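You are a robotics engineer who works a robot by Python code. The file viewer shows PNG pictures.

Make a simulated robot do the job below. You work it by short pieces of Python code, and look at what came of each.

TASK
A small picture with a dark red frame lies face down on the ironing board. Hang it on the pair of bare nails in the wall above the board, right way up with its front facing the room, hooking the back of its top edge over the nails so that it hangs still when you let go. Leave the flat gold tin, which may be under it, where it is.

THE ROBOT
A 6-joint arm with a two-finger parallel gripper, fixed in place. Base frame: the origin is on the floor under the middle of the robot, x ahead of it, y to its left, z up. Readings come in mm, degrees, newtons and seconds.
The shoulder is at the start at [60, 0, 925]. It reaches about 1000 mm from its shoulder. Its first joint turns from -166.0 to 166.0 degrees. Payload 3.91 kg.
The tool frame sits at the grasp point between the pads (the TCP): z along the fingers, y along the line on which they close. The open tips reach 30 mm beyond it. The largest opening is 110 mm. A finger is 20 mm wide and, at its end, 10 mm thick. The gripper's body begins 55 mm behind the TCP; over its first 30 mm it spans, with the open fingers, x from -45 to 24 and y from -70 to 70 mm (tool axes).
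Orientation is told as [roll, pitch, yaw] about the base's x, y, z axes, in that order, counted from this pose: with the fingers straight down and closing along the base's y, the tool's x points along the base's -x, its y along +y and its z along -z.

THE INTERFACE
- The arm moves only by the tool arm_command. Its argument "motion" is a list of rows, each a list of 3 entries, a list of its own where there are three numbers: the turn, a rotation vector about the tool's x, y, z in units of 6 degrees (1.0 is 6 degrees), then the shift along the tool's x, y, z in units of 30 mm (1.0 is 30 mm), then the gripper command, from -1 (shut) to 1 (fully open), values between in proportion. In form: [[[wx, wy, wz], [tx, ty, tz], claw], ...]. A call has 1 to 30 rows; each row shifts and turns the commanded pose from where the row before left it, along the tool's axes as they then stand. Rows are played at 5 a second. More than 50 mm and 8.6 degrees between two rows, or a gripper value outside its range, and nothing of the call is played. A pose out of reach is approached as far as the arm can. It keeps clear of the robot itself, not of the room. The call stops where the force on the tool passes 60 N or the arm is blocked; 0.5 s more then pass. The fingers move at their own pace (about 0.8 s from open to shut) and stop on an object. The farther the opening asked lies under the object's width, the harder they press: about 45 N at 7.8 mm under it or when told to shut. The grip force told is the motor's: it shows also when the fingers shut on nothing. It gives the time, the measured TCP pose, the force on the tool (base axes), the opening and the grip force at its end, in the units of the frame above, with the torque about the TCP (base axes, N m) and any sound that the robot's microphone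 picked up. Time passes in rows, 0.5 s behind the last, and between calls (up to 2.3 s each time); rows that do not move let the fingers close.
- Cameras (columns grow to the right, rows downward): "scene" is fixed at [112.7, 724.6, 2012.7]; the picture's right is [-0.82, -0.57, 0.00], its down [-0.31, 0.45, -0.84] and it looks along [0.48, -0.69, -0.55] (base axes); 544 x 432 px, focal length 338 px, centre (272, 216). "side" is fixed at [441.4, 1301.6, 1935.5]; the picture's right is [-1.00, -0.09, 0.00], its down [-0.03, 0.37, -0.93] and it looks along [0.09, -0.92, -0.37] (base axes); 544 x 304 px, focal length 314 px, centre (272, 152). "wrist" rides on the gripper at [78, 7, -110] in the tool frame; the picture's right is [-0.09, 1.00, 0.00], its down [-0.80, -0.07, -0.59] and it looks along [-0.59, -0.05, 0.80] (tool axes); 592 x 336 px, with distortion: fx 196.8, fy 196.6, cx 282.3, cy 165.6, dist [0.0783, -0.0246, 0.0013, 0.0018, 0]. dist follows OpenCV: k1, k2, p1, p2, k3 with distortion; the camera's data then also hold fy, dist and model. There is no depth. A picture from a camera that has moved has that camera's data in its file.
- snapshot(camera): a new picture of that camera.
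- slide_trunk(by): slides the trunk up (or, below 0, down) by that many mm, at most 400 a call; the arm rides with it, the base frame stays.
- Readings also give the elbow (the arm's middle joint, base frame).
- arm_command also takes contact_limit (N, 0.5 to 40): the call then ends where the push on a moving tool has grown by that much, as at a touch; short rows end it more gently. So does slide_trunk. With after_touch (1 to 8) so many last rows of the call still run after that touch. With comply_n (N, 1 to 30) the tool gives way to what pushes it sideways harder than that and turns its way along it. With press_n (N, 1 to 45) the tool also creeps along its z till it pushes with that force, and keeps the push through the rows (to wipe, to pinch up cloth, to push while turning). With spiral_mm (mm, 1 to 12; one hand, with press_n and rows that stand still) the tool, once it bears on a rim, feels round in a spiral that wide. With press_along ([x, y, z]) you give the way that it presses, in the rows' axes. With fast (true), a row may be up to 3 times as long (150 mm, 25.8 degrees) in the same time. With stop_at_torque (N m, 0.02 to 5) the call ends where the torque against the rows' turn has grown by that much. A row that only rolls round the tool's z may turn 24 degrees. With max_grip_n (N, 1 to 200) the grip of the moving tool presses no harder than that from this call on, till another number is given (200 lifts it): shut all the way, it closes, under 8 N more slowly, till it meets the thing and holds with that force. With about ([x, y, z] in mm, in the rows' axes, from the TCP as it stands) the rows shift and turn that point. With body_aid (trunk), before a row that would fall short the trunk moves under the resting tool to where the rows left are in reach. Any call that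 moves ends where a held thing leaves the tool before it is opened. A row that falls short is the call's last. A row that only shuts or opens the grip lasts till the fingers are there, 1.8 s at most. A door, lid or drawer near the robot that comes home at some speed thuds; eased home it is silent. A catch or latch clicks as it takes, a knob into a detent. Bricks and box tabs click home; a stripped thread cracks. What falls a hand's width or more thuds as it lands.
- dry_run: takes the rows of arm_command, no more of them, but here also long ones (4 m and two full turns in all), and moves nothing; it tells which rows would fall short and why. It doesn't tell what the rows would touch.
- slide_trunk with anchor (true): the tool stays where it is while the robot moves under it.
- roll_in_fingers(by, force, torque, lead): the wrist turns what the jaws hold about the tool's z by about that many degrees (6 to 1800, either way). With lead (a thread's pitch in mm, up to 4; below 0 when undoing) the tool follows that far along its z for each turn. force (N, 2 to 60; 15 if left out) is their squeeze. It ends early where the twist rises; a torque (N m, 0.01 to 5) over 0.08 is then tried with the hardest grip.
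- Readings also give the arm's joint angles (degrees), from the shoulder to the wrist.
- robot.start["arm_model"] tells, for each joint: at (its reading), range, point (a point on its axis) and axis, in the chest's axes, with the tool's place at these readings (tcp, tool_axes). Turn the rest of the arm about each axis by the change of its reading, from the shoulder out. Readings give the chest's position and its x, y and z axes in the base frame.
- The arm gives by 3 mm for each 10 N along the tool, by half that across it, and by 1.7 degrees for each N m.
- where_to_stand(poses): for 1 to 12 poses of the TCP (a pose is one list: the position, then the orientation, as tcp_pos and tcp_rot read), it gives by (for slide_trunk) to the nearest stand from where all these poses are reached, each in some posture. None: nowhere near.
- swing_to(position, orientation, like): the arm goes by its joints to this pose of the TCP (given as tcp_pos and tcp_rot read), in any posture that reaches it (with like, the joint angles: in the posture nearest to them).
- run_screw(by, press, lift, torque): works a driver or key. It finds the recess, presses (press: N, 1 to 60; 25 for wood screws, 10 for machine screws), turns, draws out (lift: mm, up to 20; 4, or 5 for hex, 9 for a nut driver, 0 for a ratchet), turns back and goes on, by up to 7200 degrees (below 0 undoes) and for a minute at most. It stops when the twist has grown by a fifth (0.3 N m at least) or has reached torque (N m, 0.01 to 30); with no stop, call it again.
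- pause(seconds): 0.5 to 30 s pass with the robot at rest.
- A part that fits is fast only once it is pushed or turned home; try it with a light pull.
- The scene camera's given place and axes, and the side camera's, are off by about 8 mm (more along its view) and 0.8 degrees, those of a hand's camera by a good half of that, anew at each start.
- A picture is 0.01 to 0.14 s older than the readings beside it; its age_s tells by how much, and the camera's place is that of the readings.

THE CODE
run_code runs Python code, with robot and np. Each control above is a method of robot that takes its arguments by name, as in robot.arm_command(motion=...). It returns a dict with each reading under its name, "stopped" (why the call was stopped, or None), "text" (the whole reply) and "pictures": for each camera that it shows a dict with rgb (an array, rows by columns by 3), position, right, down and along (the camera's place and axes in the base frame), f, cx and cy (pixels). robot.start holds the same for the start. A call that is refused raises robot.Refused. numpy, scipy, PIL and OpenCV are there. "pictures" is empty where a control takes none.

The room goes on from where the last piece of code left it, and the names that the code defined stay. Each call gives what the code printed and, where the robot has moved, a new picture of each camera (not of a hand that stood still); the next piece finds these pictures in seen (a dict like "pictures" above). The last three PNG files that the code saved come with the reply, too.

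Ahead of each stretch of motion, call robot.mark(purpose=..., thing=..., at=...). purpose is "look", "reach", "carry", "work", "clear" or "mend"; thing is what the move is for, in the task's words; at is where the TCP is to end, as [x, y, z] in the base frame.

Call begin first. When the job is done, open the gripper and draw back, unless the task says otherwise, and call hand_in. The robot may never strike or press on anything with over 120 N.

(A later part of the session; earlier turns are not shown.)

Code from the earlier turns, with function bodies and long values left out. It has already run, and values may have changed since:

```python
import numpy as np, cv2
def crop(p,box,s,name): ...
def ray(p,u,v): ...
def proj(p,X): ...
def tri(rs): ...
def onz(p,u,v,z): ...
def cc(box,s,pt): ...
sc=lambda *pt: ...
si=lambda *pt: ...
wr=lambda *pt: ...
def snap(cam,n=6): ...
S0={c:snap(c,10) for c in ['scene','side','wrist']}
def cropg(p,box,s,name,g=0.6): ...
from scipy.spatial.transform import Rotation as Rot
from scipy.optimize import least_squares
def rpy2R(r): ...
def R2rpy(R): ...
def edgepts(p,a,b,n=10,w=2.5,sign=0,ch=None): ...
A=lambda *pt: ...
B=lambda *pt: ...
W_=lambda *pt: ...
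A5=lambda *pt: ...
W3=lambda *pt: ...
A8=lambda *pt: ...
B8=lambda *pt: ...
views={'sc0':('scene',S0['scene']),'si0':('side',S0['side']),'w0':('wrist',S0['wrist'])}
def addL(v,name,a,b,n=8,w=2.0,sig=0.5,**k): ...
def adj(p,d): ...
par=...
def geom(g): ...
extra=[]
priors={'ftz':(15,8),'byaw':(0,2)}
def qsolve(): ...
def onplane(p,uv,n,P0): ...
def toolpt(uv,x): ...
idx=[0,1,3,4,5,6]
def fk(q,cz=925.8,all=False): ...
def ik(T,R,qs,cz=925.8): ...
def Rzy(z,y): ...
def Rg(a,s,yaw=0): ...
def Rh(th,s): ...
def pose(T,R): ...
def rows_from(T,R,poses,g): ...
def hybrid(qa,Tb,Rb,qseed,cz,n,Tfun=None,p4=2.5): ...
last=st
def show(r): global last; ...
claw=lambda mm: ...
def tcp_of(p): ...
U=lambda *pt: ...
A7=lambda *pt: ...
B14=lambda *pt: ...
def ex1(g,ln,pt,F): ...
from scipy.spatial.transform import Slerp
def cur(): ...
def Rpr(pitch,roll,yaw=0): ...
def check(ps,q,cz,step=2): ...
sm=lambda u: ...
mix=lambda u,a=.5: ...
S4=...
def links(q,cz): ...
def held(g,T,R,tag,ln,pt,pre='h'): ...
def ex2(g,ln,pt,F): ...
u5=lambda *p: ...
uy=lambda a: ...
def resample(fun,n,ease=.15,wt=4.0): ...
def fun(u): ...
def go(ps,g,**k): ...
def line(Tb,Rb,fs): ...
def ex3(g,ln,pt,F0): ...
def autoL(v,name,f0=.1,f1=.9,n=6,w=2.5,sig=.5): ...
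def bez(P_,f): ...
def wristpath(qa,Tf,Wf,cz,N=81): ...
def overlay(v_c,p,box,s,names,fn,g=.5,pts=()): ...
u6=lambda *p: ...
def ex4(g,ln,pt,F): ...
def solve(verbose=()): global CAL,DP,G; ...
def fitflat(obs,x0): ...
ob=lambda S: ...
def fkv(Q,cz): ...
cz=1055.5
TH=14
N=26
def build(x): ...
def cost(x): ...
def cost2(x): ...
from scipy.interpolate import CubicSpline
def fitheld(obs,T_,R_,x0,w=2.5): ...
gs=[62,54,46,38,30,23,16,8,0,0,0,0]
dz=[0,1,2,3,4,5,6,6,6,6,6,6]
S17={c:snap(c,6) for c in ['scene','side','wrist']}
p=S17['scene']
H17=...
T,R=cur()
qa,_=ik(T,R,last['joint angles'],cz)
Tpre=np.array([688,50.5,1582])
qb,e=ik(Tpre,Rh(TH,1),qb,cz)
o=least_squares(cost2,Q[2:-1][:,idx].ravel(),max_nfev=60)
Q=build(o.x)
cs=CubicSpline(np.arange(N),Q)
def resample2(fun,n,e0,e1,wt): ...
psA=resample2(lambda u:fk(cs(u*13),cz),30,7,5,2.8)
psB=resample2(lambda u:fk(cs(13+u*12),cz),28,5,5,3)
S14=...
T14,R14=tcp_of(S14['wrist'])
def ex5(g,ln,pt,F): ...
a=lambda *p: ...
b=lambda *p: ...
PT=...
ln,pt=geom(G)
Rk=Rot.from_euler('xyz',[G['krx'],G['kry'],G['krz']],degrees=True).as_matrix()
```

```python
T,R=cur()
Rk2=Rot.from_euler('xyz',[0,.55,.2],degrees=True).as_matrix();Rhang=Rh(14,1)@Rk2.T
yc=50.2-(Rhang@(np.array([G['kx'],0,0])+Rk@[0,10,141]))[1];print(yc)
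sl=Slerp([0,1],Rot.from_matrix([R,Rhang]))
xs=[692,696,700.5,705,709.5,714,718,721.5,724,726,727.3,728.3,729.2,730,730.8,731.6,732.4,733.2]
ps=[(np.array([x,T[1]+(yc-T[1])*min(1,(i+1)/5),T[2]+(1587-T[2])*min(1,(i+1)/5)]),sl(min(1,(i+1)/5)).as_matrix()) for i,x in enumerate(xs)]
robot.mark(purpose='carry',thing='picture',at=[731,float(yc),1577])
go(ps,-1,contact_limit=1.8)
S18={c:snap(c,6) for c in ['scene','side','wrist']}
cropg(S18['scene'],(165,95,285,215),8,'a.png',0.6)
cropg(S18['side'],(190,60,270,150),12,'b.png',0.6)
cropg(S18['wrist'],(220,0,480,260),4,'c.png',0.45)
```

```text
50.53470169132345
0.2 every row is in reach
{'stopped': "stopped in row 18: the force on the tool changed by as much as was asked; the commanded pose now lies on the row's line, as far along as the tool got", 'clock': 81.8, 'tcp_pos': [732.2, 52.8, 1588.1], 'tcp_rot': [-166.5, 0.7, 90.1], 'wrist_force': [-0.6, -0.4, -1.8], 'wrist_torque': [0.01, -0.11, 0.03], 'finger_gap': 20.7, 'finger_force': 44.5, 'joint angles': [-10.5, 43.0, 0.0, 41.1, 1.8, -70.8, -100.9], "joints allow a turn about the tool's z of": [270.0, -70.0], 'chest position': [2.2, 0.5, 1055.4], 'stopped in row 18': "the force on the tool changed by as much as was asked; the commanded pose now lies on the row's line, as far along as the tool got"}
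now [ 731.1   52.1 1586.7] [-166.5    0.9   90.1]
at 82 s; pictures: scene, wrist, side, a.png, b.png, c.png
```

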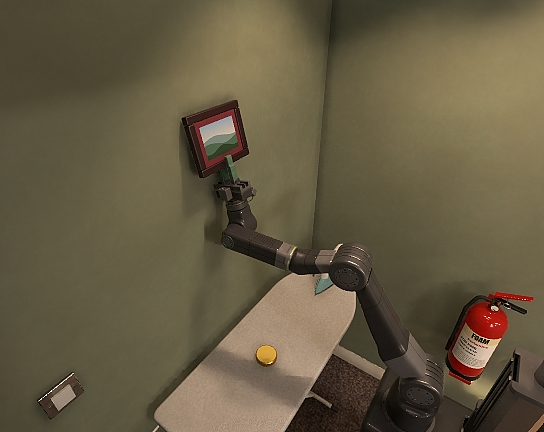

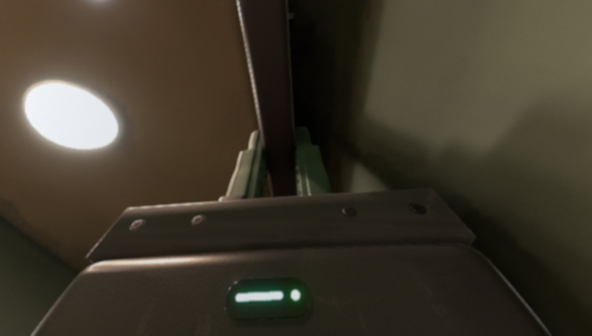

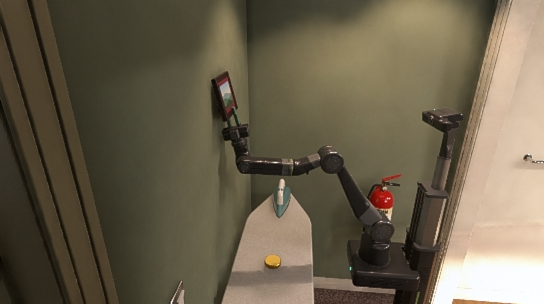

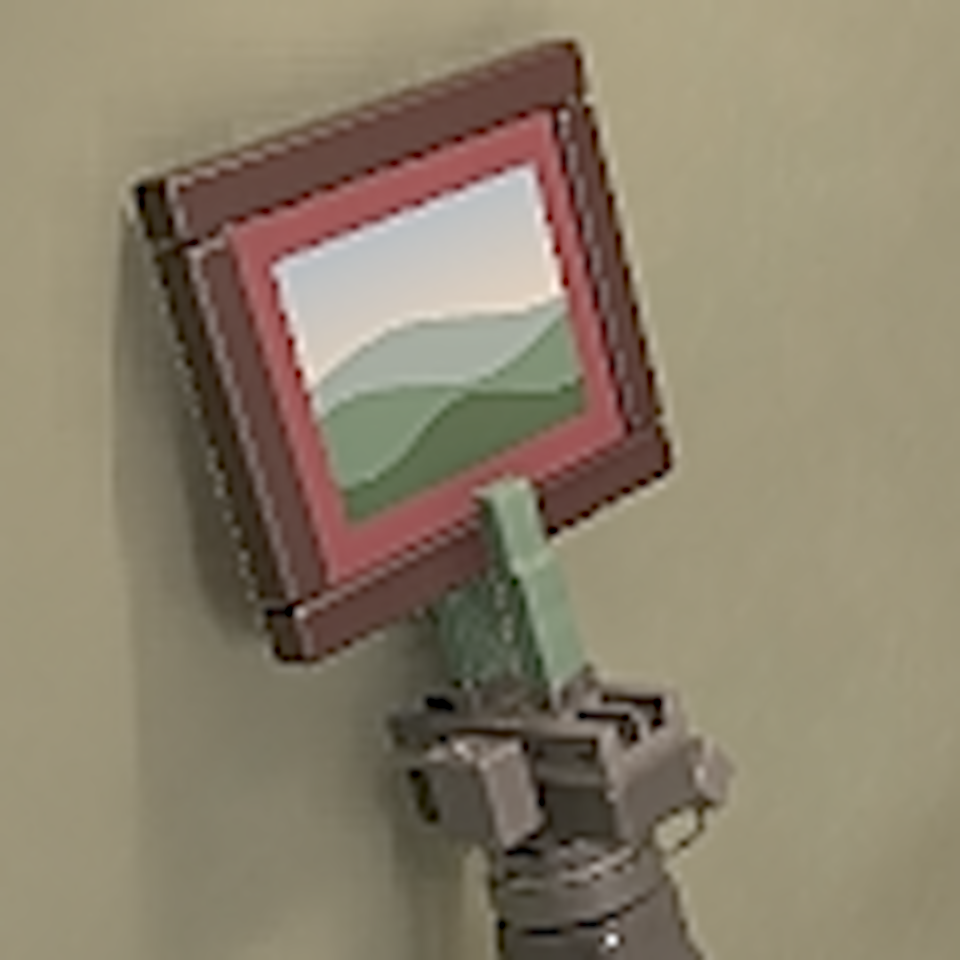

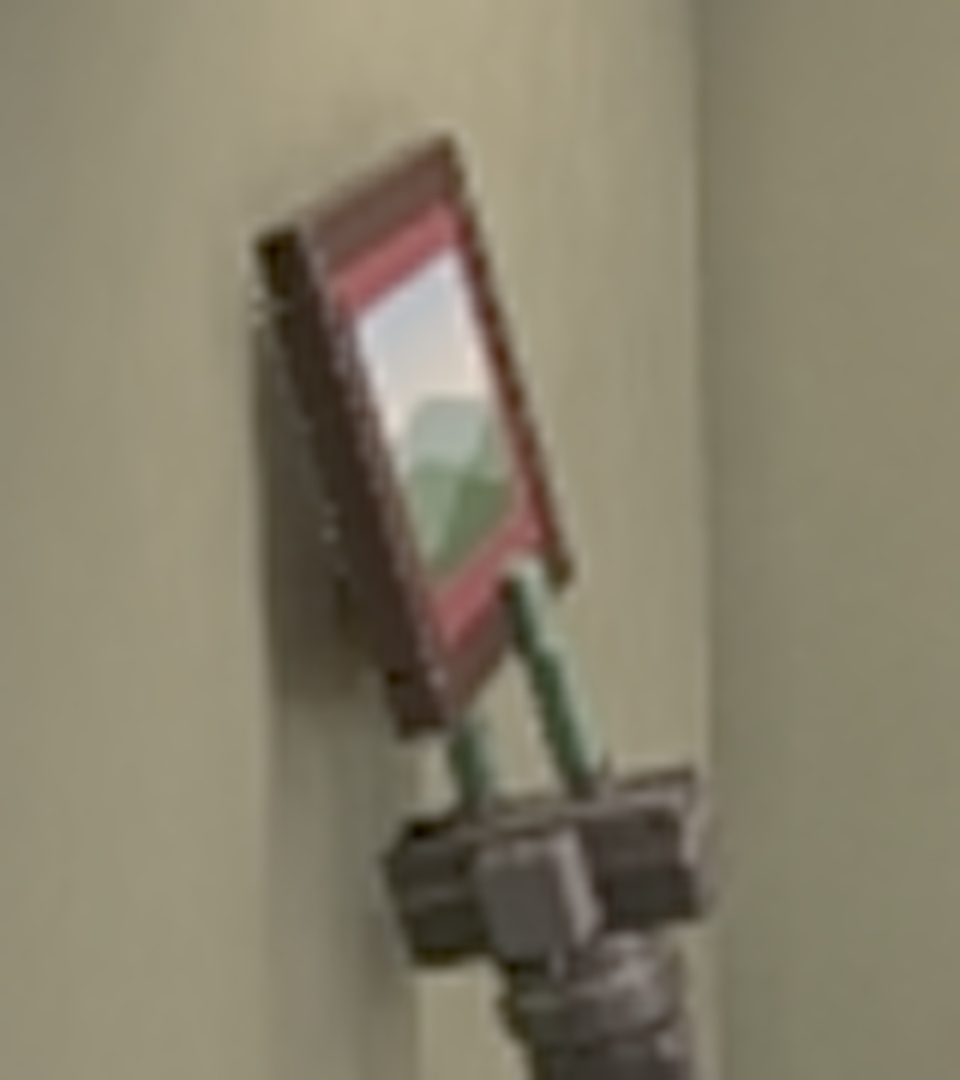

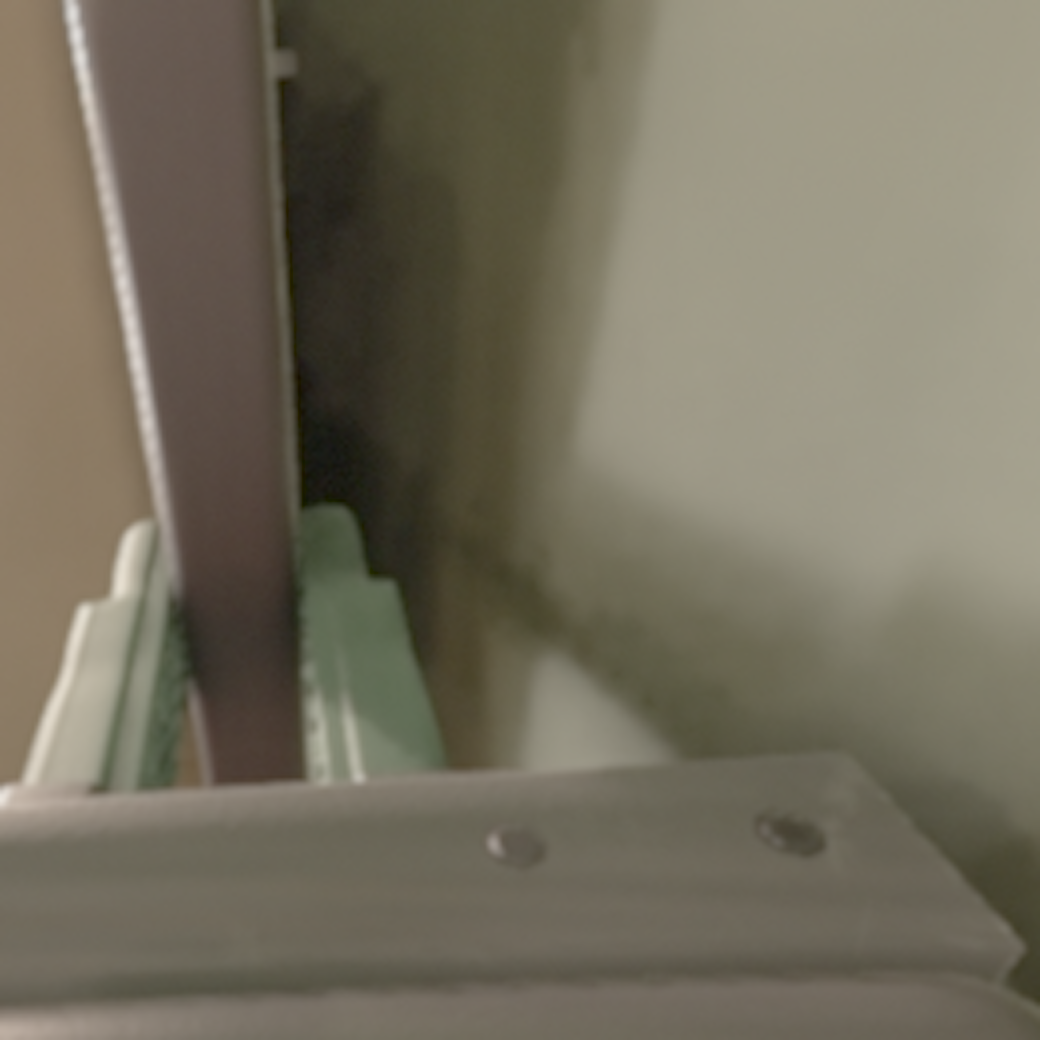

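```python
T,R=cur()
ds=[1.5,3.5,5.5,7,8.2,9.2,10,10.8,11.6,12.4,13.2,14,14.8,15.6,16.4,17.2]
robot.mark(purpose='carry',thing='picture',at=[float(T[0]),float(T[1]),1576])
go([(T+[0,-min(1,d/6),-d],R) for d in ds],-1,contact_limit=3.5)
S19={c:snap(c,6) for c in ['scene','side','wrist']}
p=S19['scene'];print(fitheld([('scene',p,'farF',.1,.9),('scene',p,'xmF',.1,.9),('scene',p,'xpB',.1,.9),('scene',p,'nearB',.7,.95)],*tcp_of(S19['wrist']),[0,0,.7,0]))
cropg(S19['side'],(190,60,270,150),10,'b.png',0.6)
cropg(S19['wrist'],(220,0,400,200),5,'c.png',0.4)
```

```text
0.0 every row is in reach
{'stopped': "stopped in row 12: the force on the tool changed by as much as was asked; the commanded pose now lies on the row's line, as far along as the tool got", 'clock': 84.7, 'tcp_pos': [731.5, 50.6, 1575.9], 'tcp_rot': [-166.4, 0.7, 90.1], 'wrist_force': [0.9, 1.4, 0.1], 'wrist_torque': [0.01, -0.08, 0.1], 'finger_gap': 20.7, 'finger_force': 44.5, 'joint angles': [-10.3, 43.0, 0.0, 43.0, 1.8, -72.7, -100.7], "joints allow a turn about the tool's z of": [270.0, -70.0], 'chest position': [2.2, 0.7, 1055.3], 'stopped in row 12': "the force on the tool changed by as much as was asked; the commanded pose now lies on the row's line, as far along as the tool got"}
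now [ 731.6   51.  1575.7] [-166.4    0.8   90.1]
(array([ 0.2, -0.6,  0.8, -0.2]), np.float64(0.12411489116689951))
at 85 s; pictures: scene, wrist, side, b.png, c.png
```

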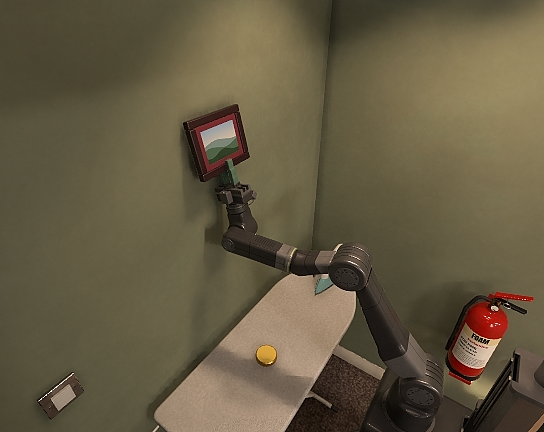

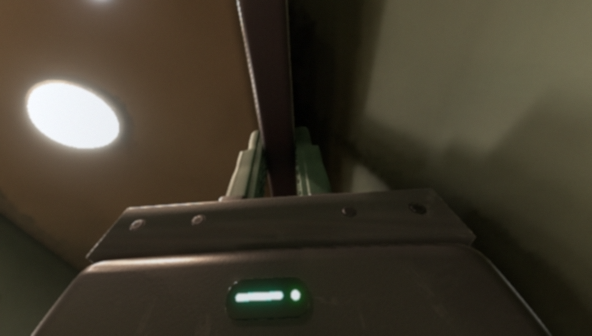

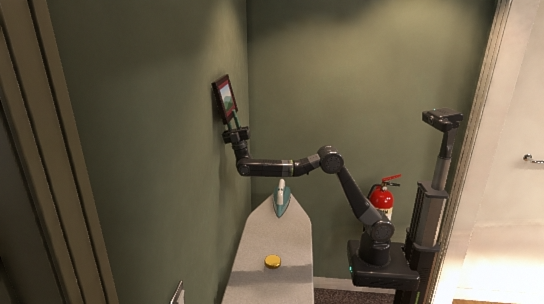

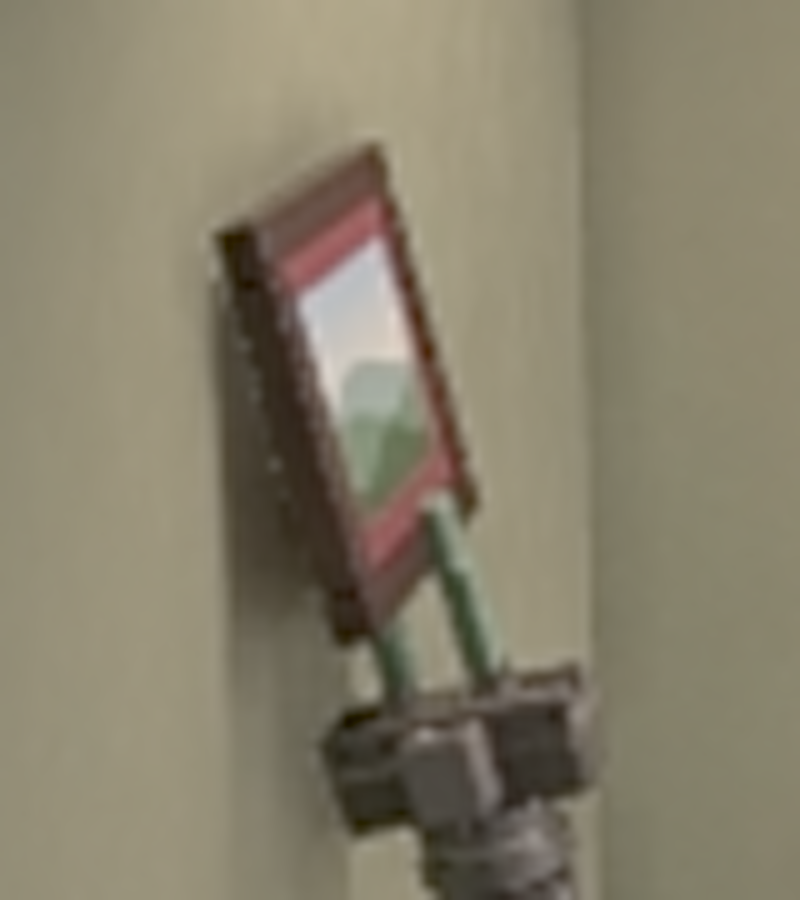

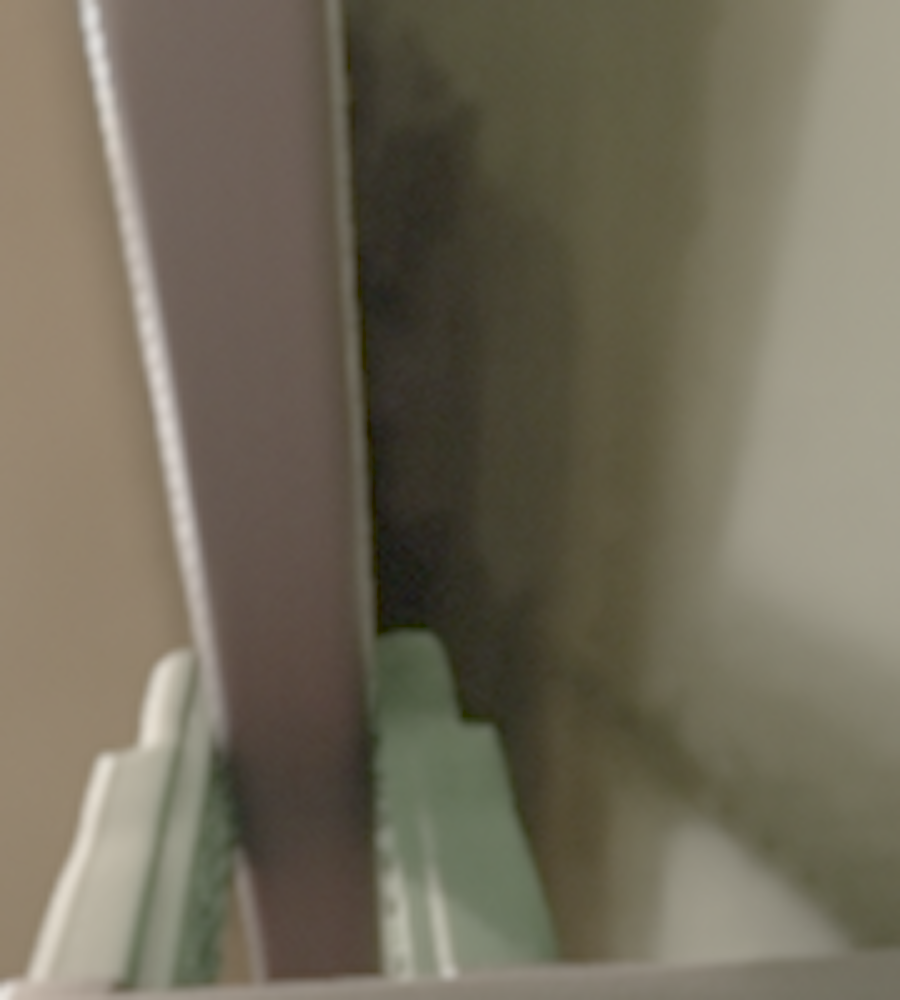

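```python
T,R=cur()
gs=[24,27,30,33,36,39,42,45,48,51,54,57,57,57]
robot.mark(purpose='clear',thing='picture',at=[float(T[0]),float(T[1]),1525])
go([(T,R)]*len(gs),[claw(g) for g in gs])
S20={c:snap(c,6) for c in ['scene','side','wrist']}
cropg(S20['scene'],(165,95,285,215),8,'a.png',0.6)
cropg(S20['side'],(190,60,270,150),10,'b.png',0.6)
cropg(S20['wrist'],(220,0,400,200),5,'c.png',0.4)
```

```text
0.0 every row is in reach
{'stopped': None, 'clock': 87.8, 'tcp_pos': [731.3, 50.5, 1575.8], 'tcp_rot': [-166.1, 0.8, 90.0], 'wrist_force': [0.5, -0.6, -0.4], 'mean force': [0.21, 0.02, 0.02], 'wrist_torque': [0.01, 0.0, -0.01], 'finger_gap': 56.8, 'finger_force': 0.0, 'joint angles': [-10.4, 42.8, 0.0, 43.3, 1.8, -72.5, -100.7], "joints allow a turn about the tool's z of": [270.0, -70.0], 'chest position': [2.3, 0.5, 1055.4]}
now [ 729.6   52.  1576.3] [-166.1    0.9   90.2]
at 88 s; pictures: scene, wrist, side, a.png, b.png, c.png
```

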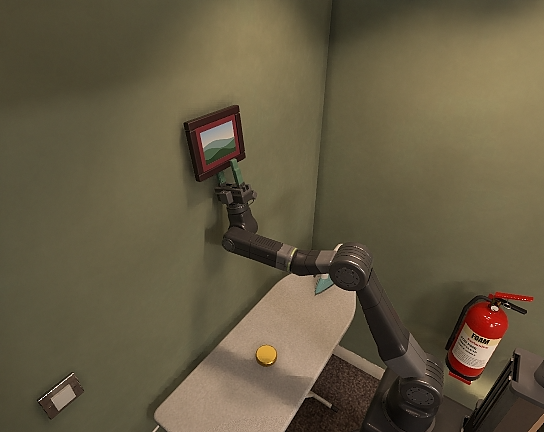

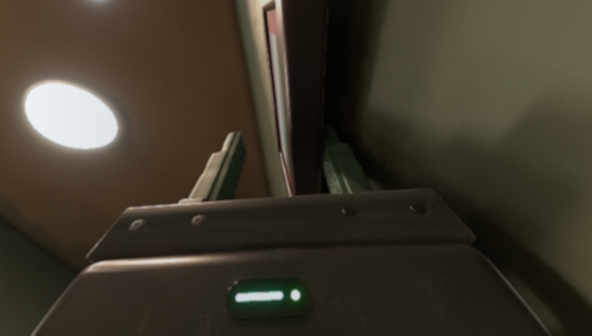

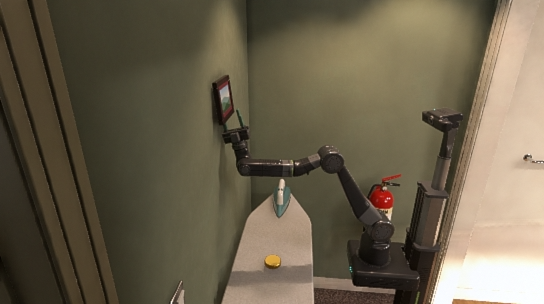

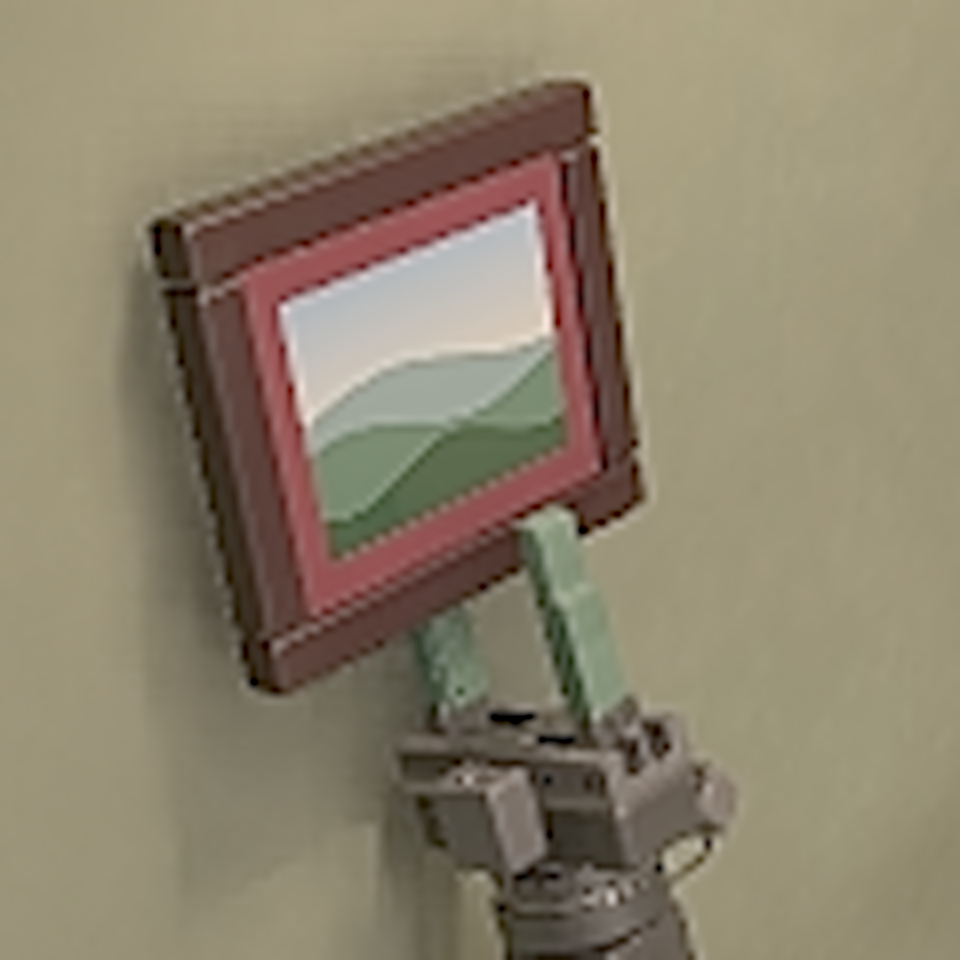

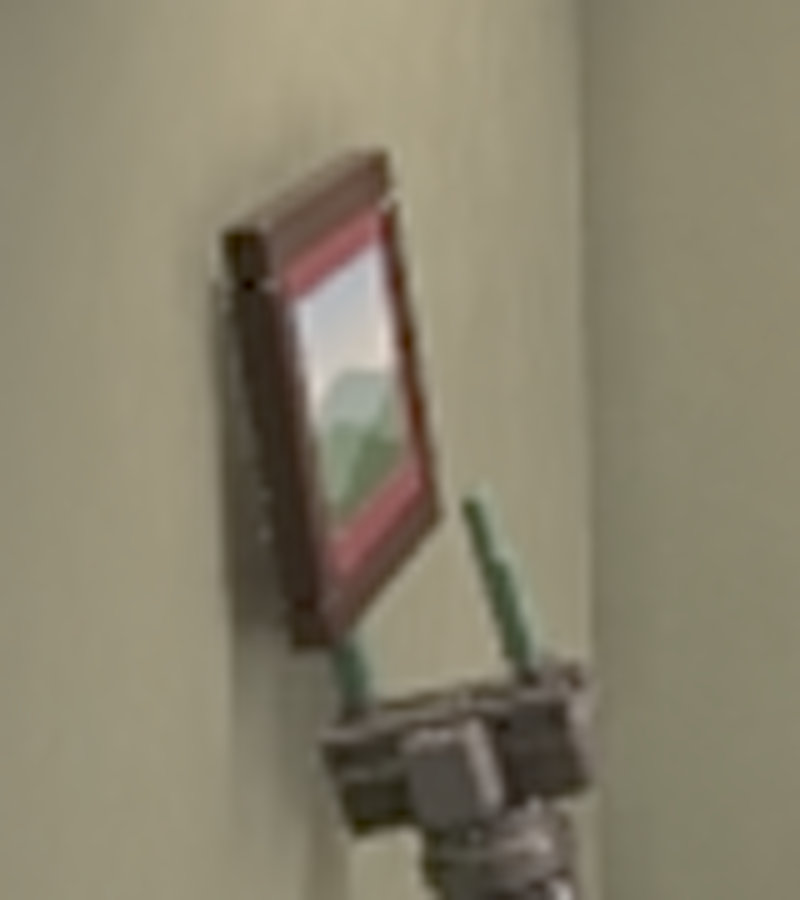

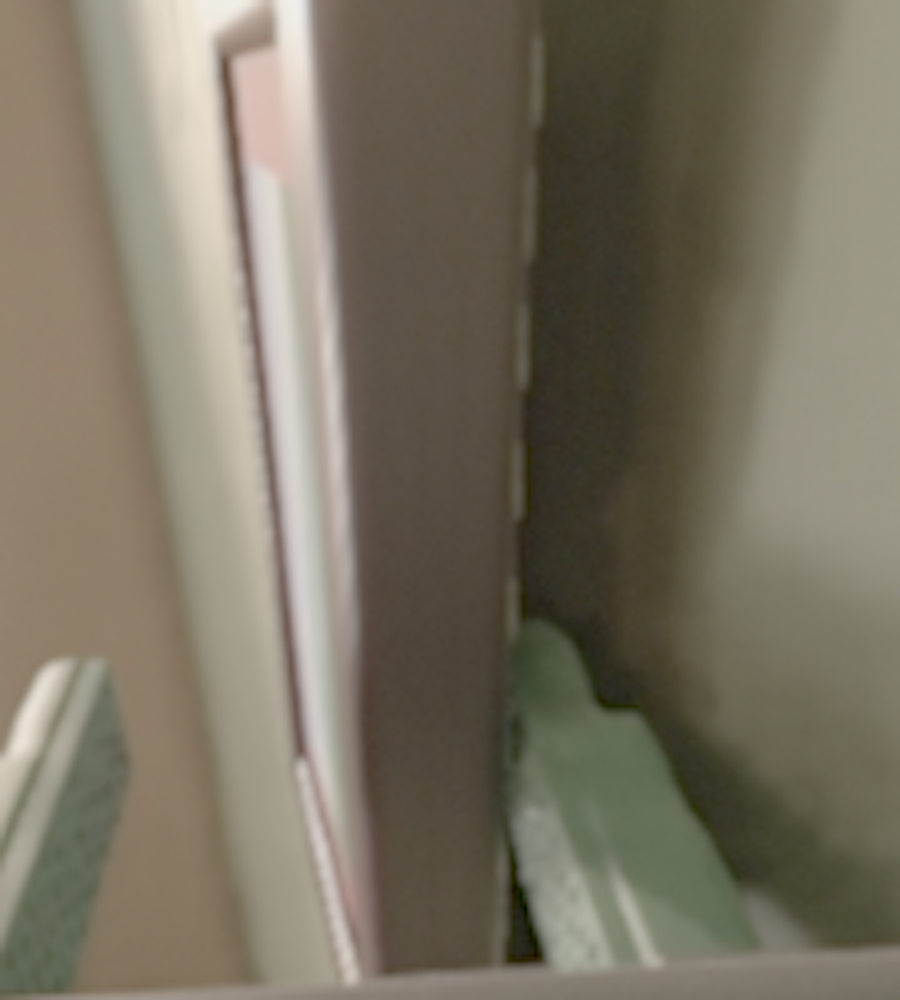

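```python
T,R=cur()
ds=[2,5,8,11,14,17,20,23,25.5,28,30.5,33,36,40,45,51]
ps=[(T+[min(1.5,d/12),0,-d],R) for d in ds];gs=[57]*len(ds)
for dx,d,g in [(-3,59,57),(-12,68,57),(-26,77,57),(-44,86,65),(-65,95,80),(-87,103,95),(-107,110,110),(-123,116,110),(-134,119,110),(-138,120,110)]:
    ps.append((T+[dx,0,-d],R));gs.append(g)
robot.mark(purpose='clear',thing='picture',at=ps[-1][0].tolist())
go(ps,[claw(g) for g in gs]);print(last['text'][-200:])
S21={c:snap(c,6) for c in ['scene','side','wrist']}
cropg(S21['scene'],(165,95,285,215),8,'a.png',0.6)
cropg(S21['side'],(190,60,270,150),10,'b.png',0.6)
cropg(S21['wrist'],(260,0,440,200),5,'c.png',0.5)
```

```text
0.0 every row is in reach
{'stopped': None, 'clock': 93.4, 'tcp_pos': [595.5, 51.0, 1455.2], 'tcp_rot': [-166.3, 0.8, 89.9], 'wrist_force': [-0.2, 1.0, -0.1], 'wrist_torque': [-0.01, -0.02, -0.02], 'finger_gap': 109.6, 'finger_force': 0.0, 'joint angles': [-13.4, 30.6, 0.0, 83.4, 2.5, -100.6, -102.7], "joints allow a turn about the tool's z of": [270.0, -70.0], 'chest position': [1.6, 0.5, 1055.4]}
now [ 594.2   51.5 1456.2] [-166.3    0.9   90.1]
turn about the tool's z of: [270.0, -70.0]
trunk travel left (down, up): [-471.0, 69.0]
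chest position: [1.6, 0.5, 1055.4]
chest axes: [[1.0, 0.0, -0.0011], [0.0, 1.0, -0.0003], [0.0011, 0.0003, 1.0]]
at 93 s; pictures: scene, wrist, side, a.png, b.png, c.png
```

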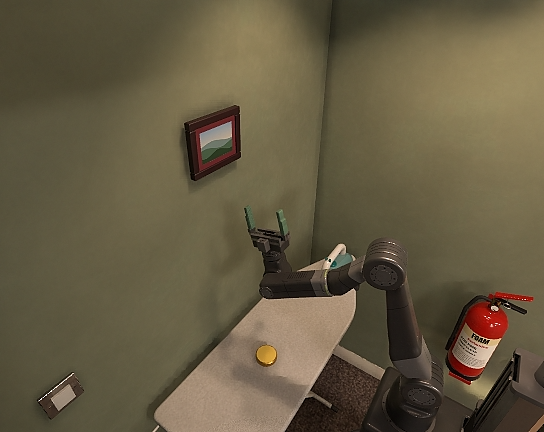

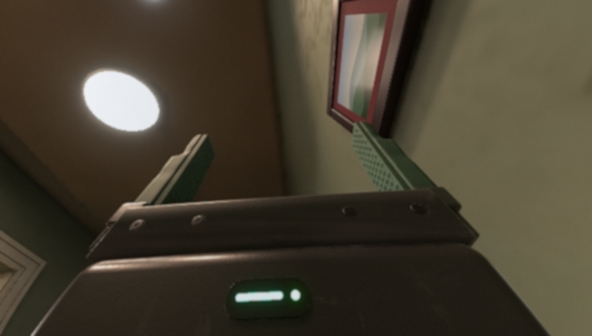

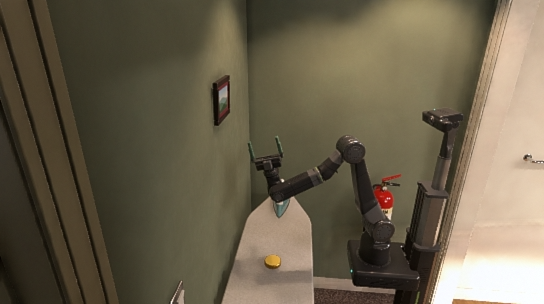

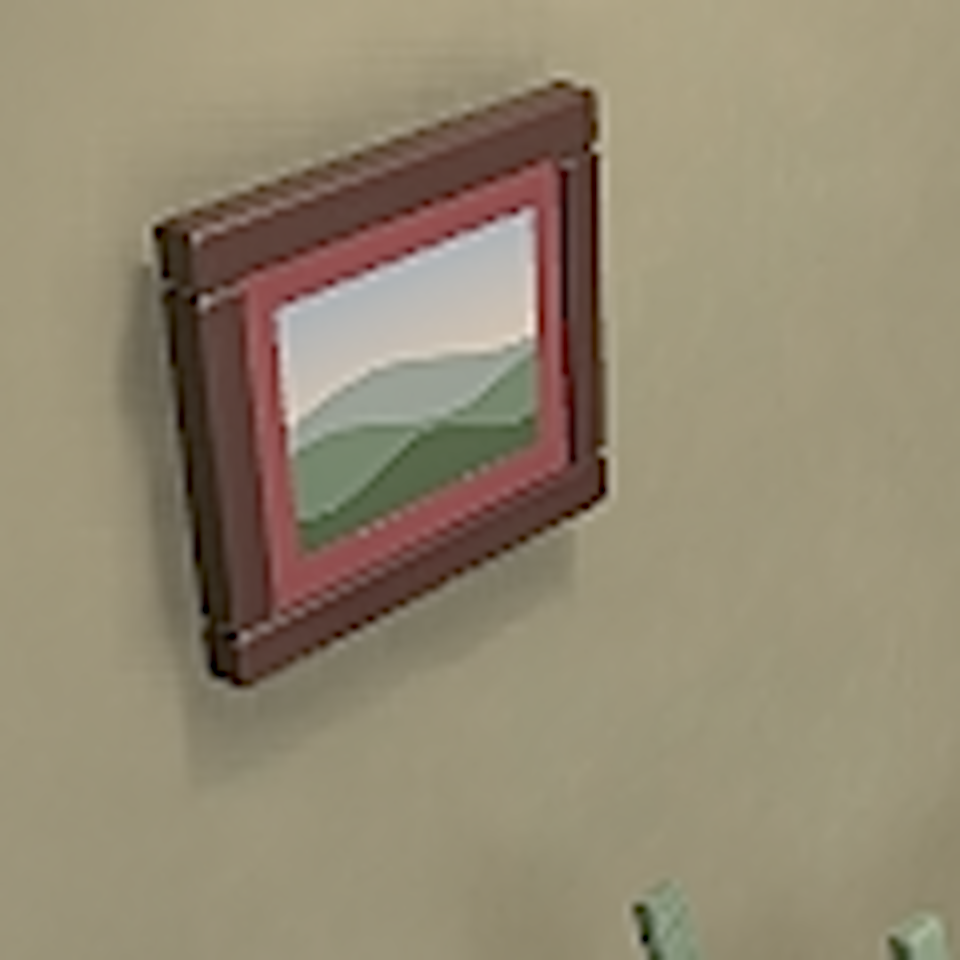

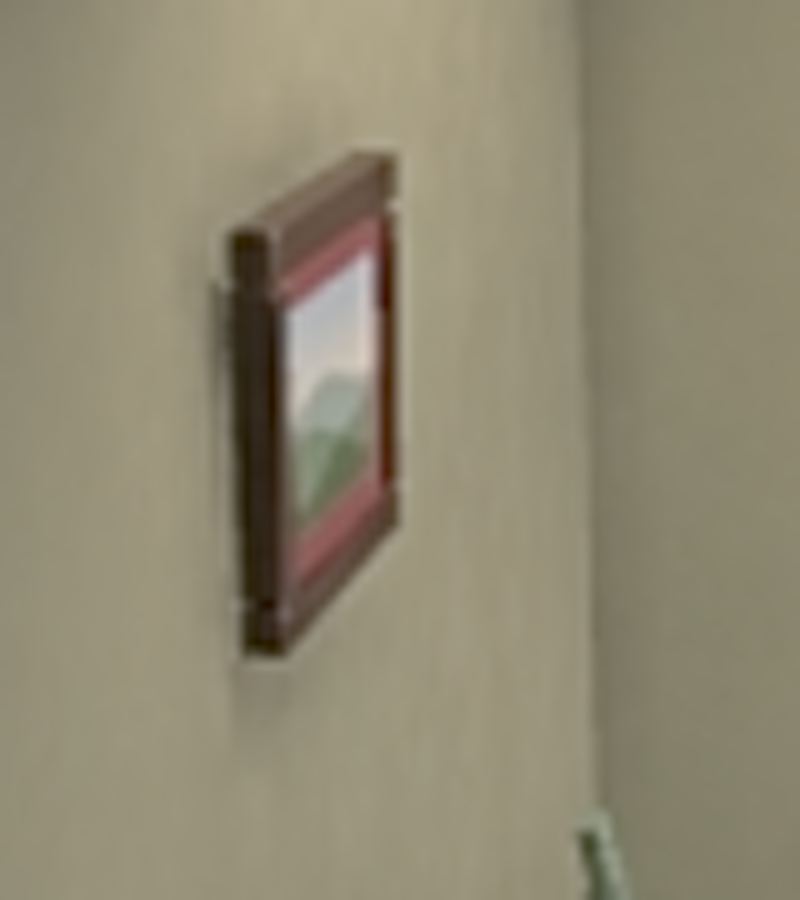

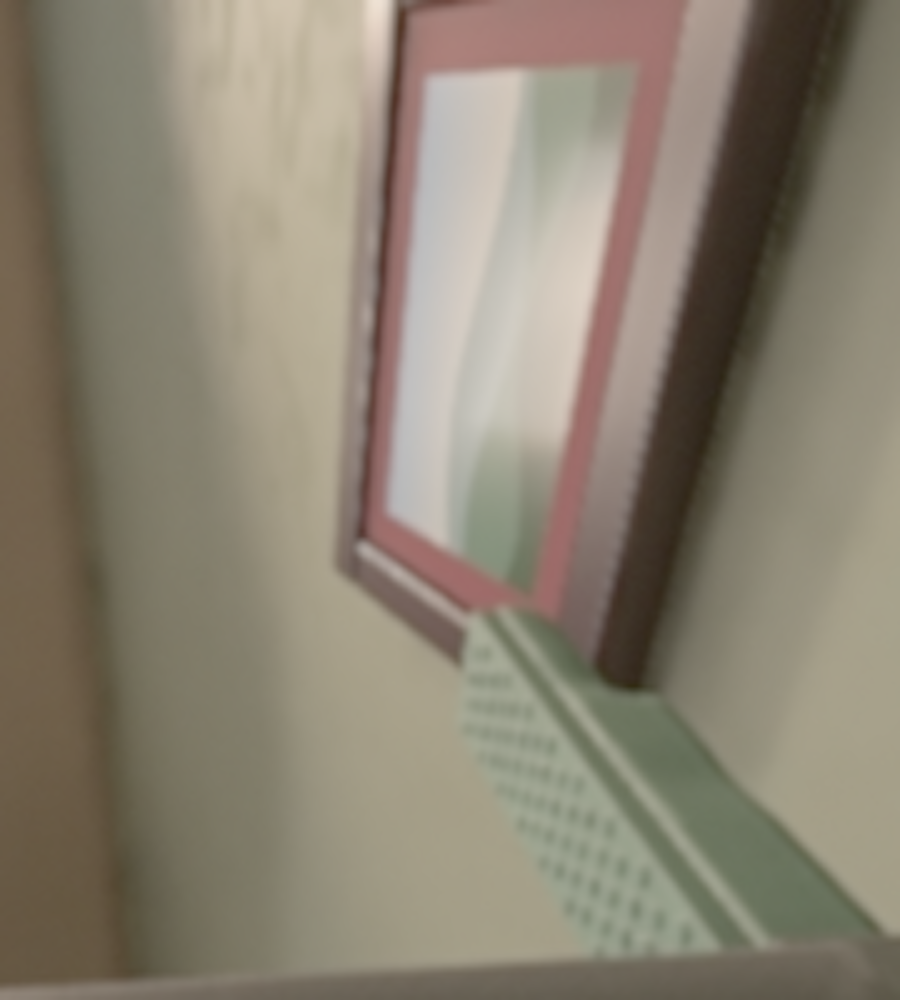

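```python
def hung(S):
    p=S['scene'];x=np.array([768,50,1571,0,0,0.]);g=dict(par);g.update(kx=0,kz=0,krx=0,kry=0,krz=0)
    def lines(x):
        ln={};held(g,x[:3],Rot.from_euler('xyz',x[3:],degrees=True).as_matrix()@Rh(0,1),'',ln,{},'k');return ln
    obs=[('scene',n_,.1,.9) for n_ in('farF','xmF','xpB','nearB')]+[('side',n_,.15,.85) for n_ in('xpB','nearB','farF')]+[('wrist','farB',.1,.8)]
    for it in range(3):
        ln=lines(x);D=[]
        for c,name,f0,f1 in obs:
            pa=adj(S[c],CAL[c]);a,b=ln[name]
            for f in np.linspace(f0,f1,8):
                q=proj(pa,[a+(b-a)*f,a+(b-a)*(f+.02)]);D.append((pa,name,ray(pa,*edgepts(S[c],q[0],q[1],1,2.2 if it==0 else 1.2)[0])[1]))
        def r(x):
            ln=lines(x);o=[]
            for pa,name,d in D:
                a,b=ln[name];n=np.cross(a-pa['position'],b-pa['position']);o.append(d@n/np.linalg.norm(n)*pa['f'])
            return o
        x=least_squares(r,x,loss='soft_l1',f_scale=.3).x
    return x
print(hung(S21))
show(robot.pause(seconds=3))
S22={c:snap(c,6) for c in ['scene','side','wrist']}
print(hung(S22))
def tinpos(p):
    a=p['f32'][335:375,246:286];m=(a[...,0]-a[...,2])/(a[...,0]+1)>.5;v,u=np.nonzero(m);return onz(adj(p,CAL['scene']),u.mean()+246,v.mean()+335,892)
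print('tin',tinpos(S4['scene']),tinpos(S22['scene']))
print('picture diff',np.abs(S22['scene']['f32'][100:185,180:245]-S21['scene']['f32'][100:185,180:245]).mean())
print('iron diff',np.abs(S20['side']['f32'][182:220,270:294]-S0['side']['f32'][182:220,270:294]).mean())
```

```text
[ 772.3   46.  1565.2    0.1   -0.7   -0.6]
{'stopped': None, 'clock': 96.4, 'tcp_pos': [595.6, 51.1, 1455.1], 'tcp_rot': [-166.3, 0.8, 89.9], 'wrist_force': [0.1, -0.8, 0.1], 'mean force': [-0.05, 0.05, -0.04], 'wrist_torque': [-0.01, 0.0, -0.02], 'finger_gap': 109.6, 'finger_force': 0.2, 'joint angles': [-13.4, 30.6, 0.0, 83.4, 2.5, -100.6, -102.7], 'chest position': [1.6, 0.5, 1055.4]}
[ 772.5   45.9 1565.1    0.2   -0.7   -0.5]
tin [549.5 111.4 892. ] [550.4 114.2 892. ]
picture diff 0.35063851181498246
iron diff 1.2066154970760232
at 96 s; pictures: scene, wrist, side
```

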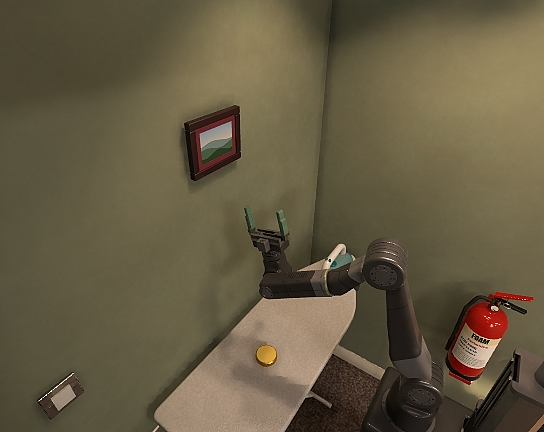

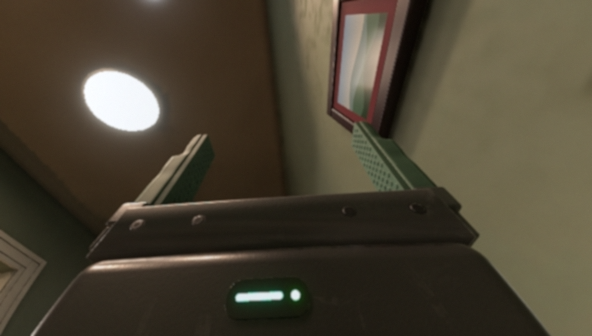

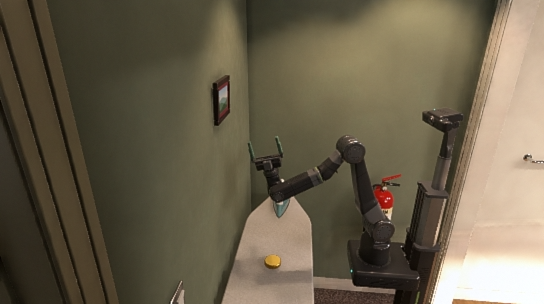

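Request:
hand_in()

```text
Handed in.
```

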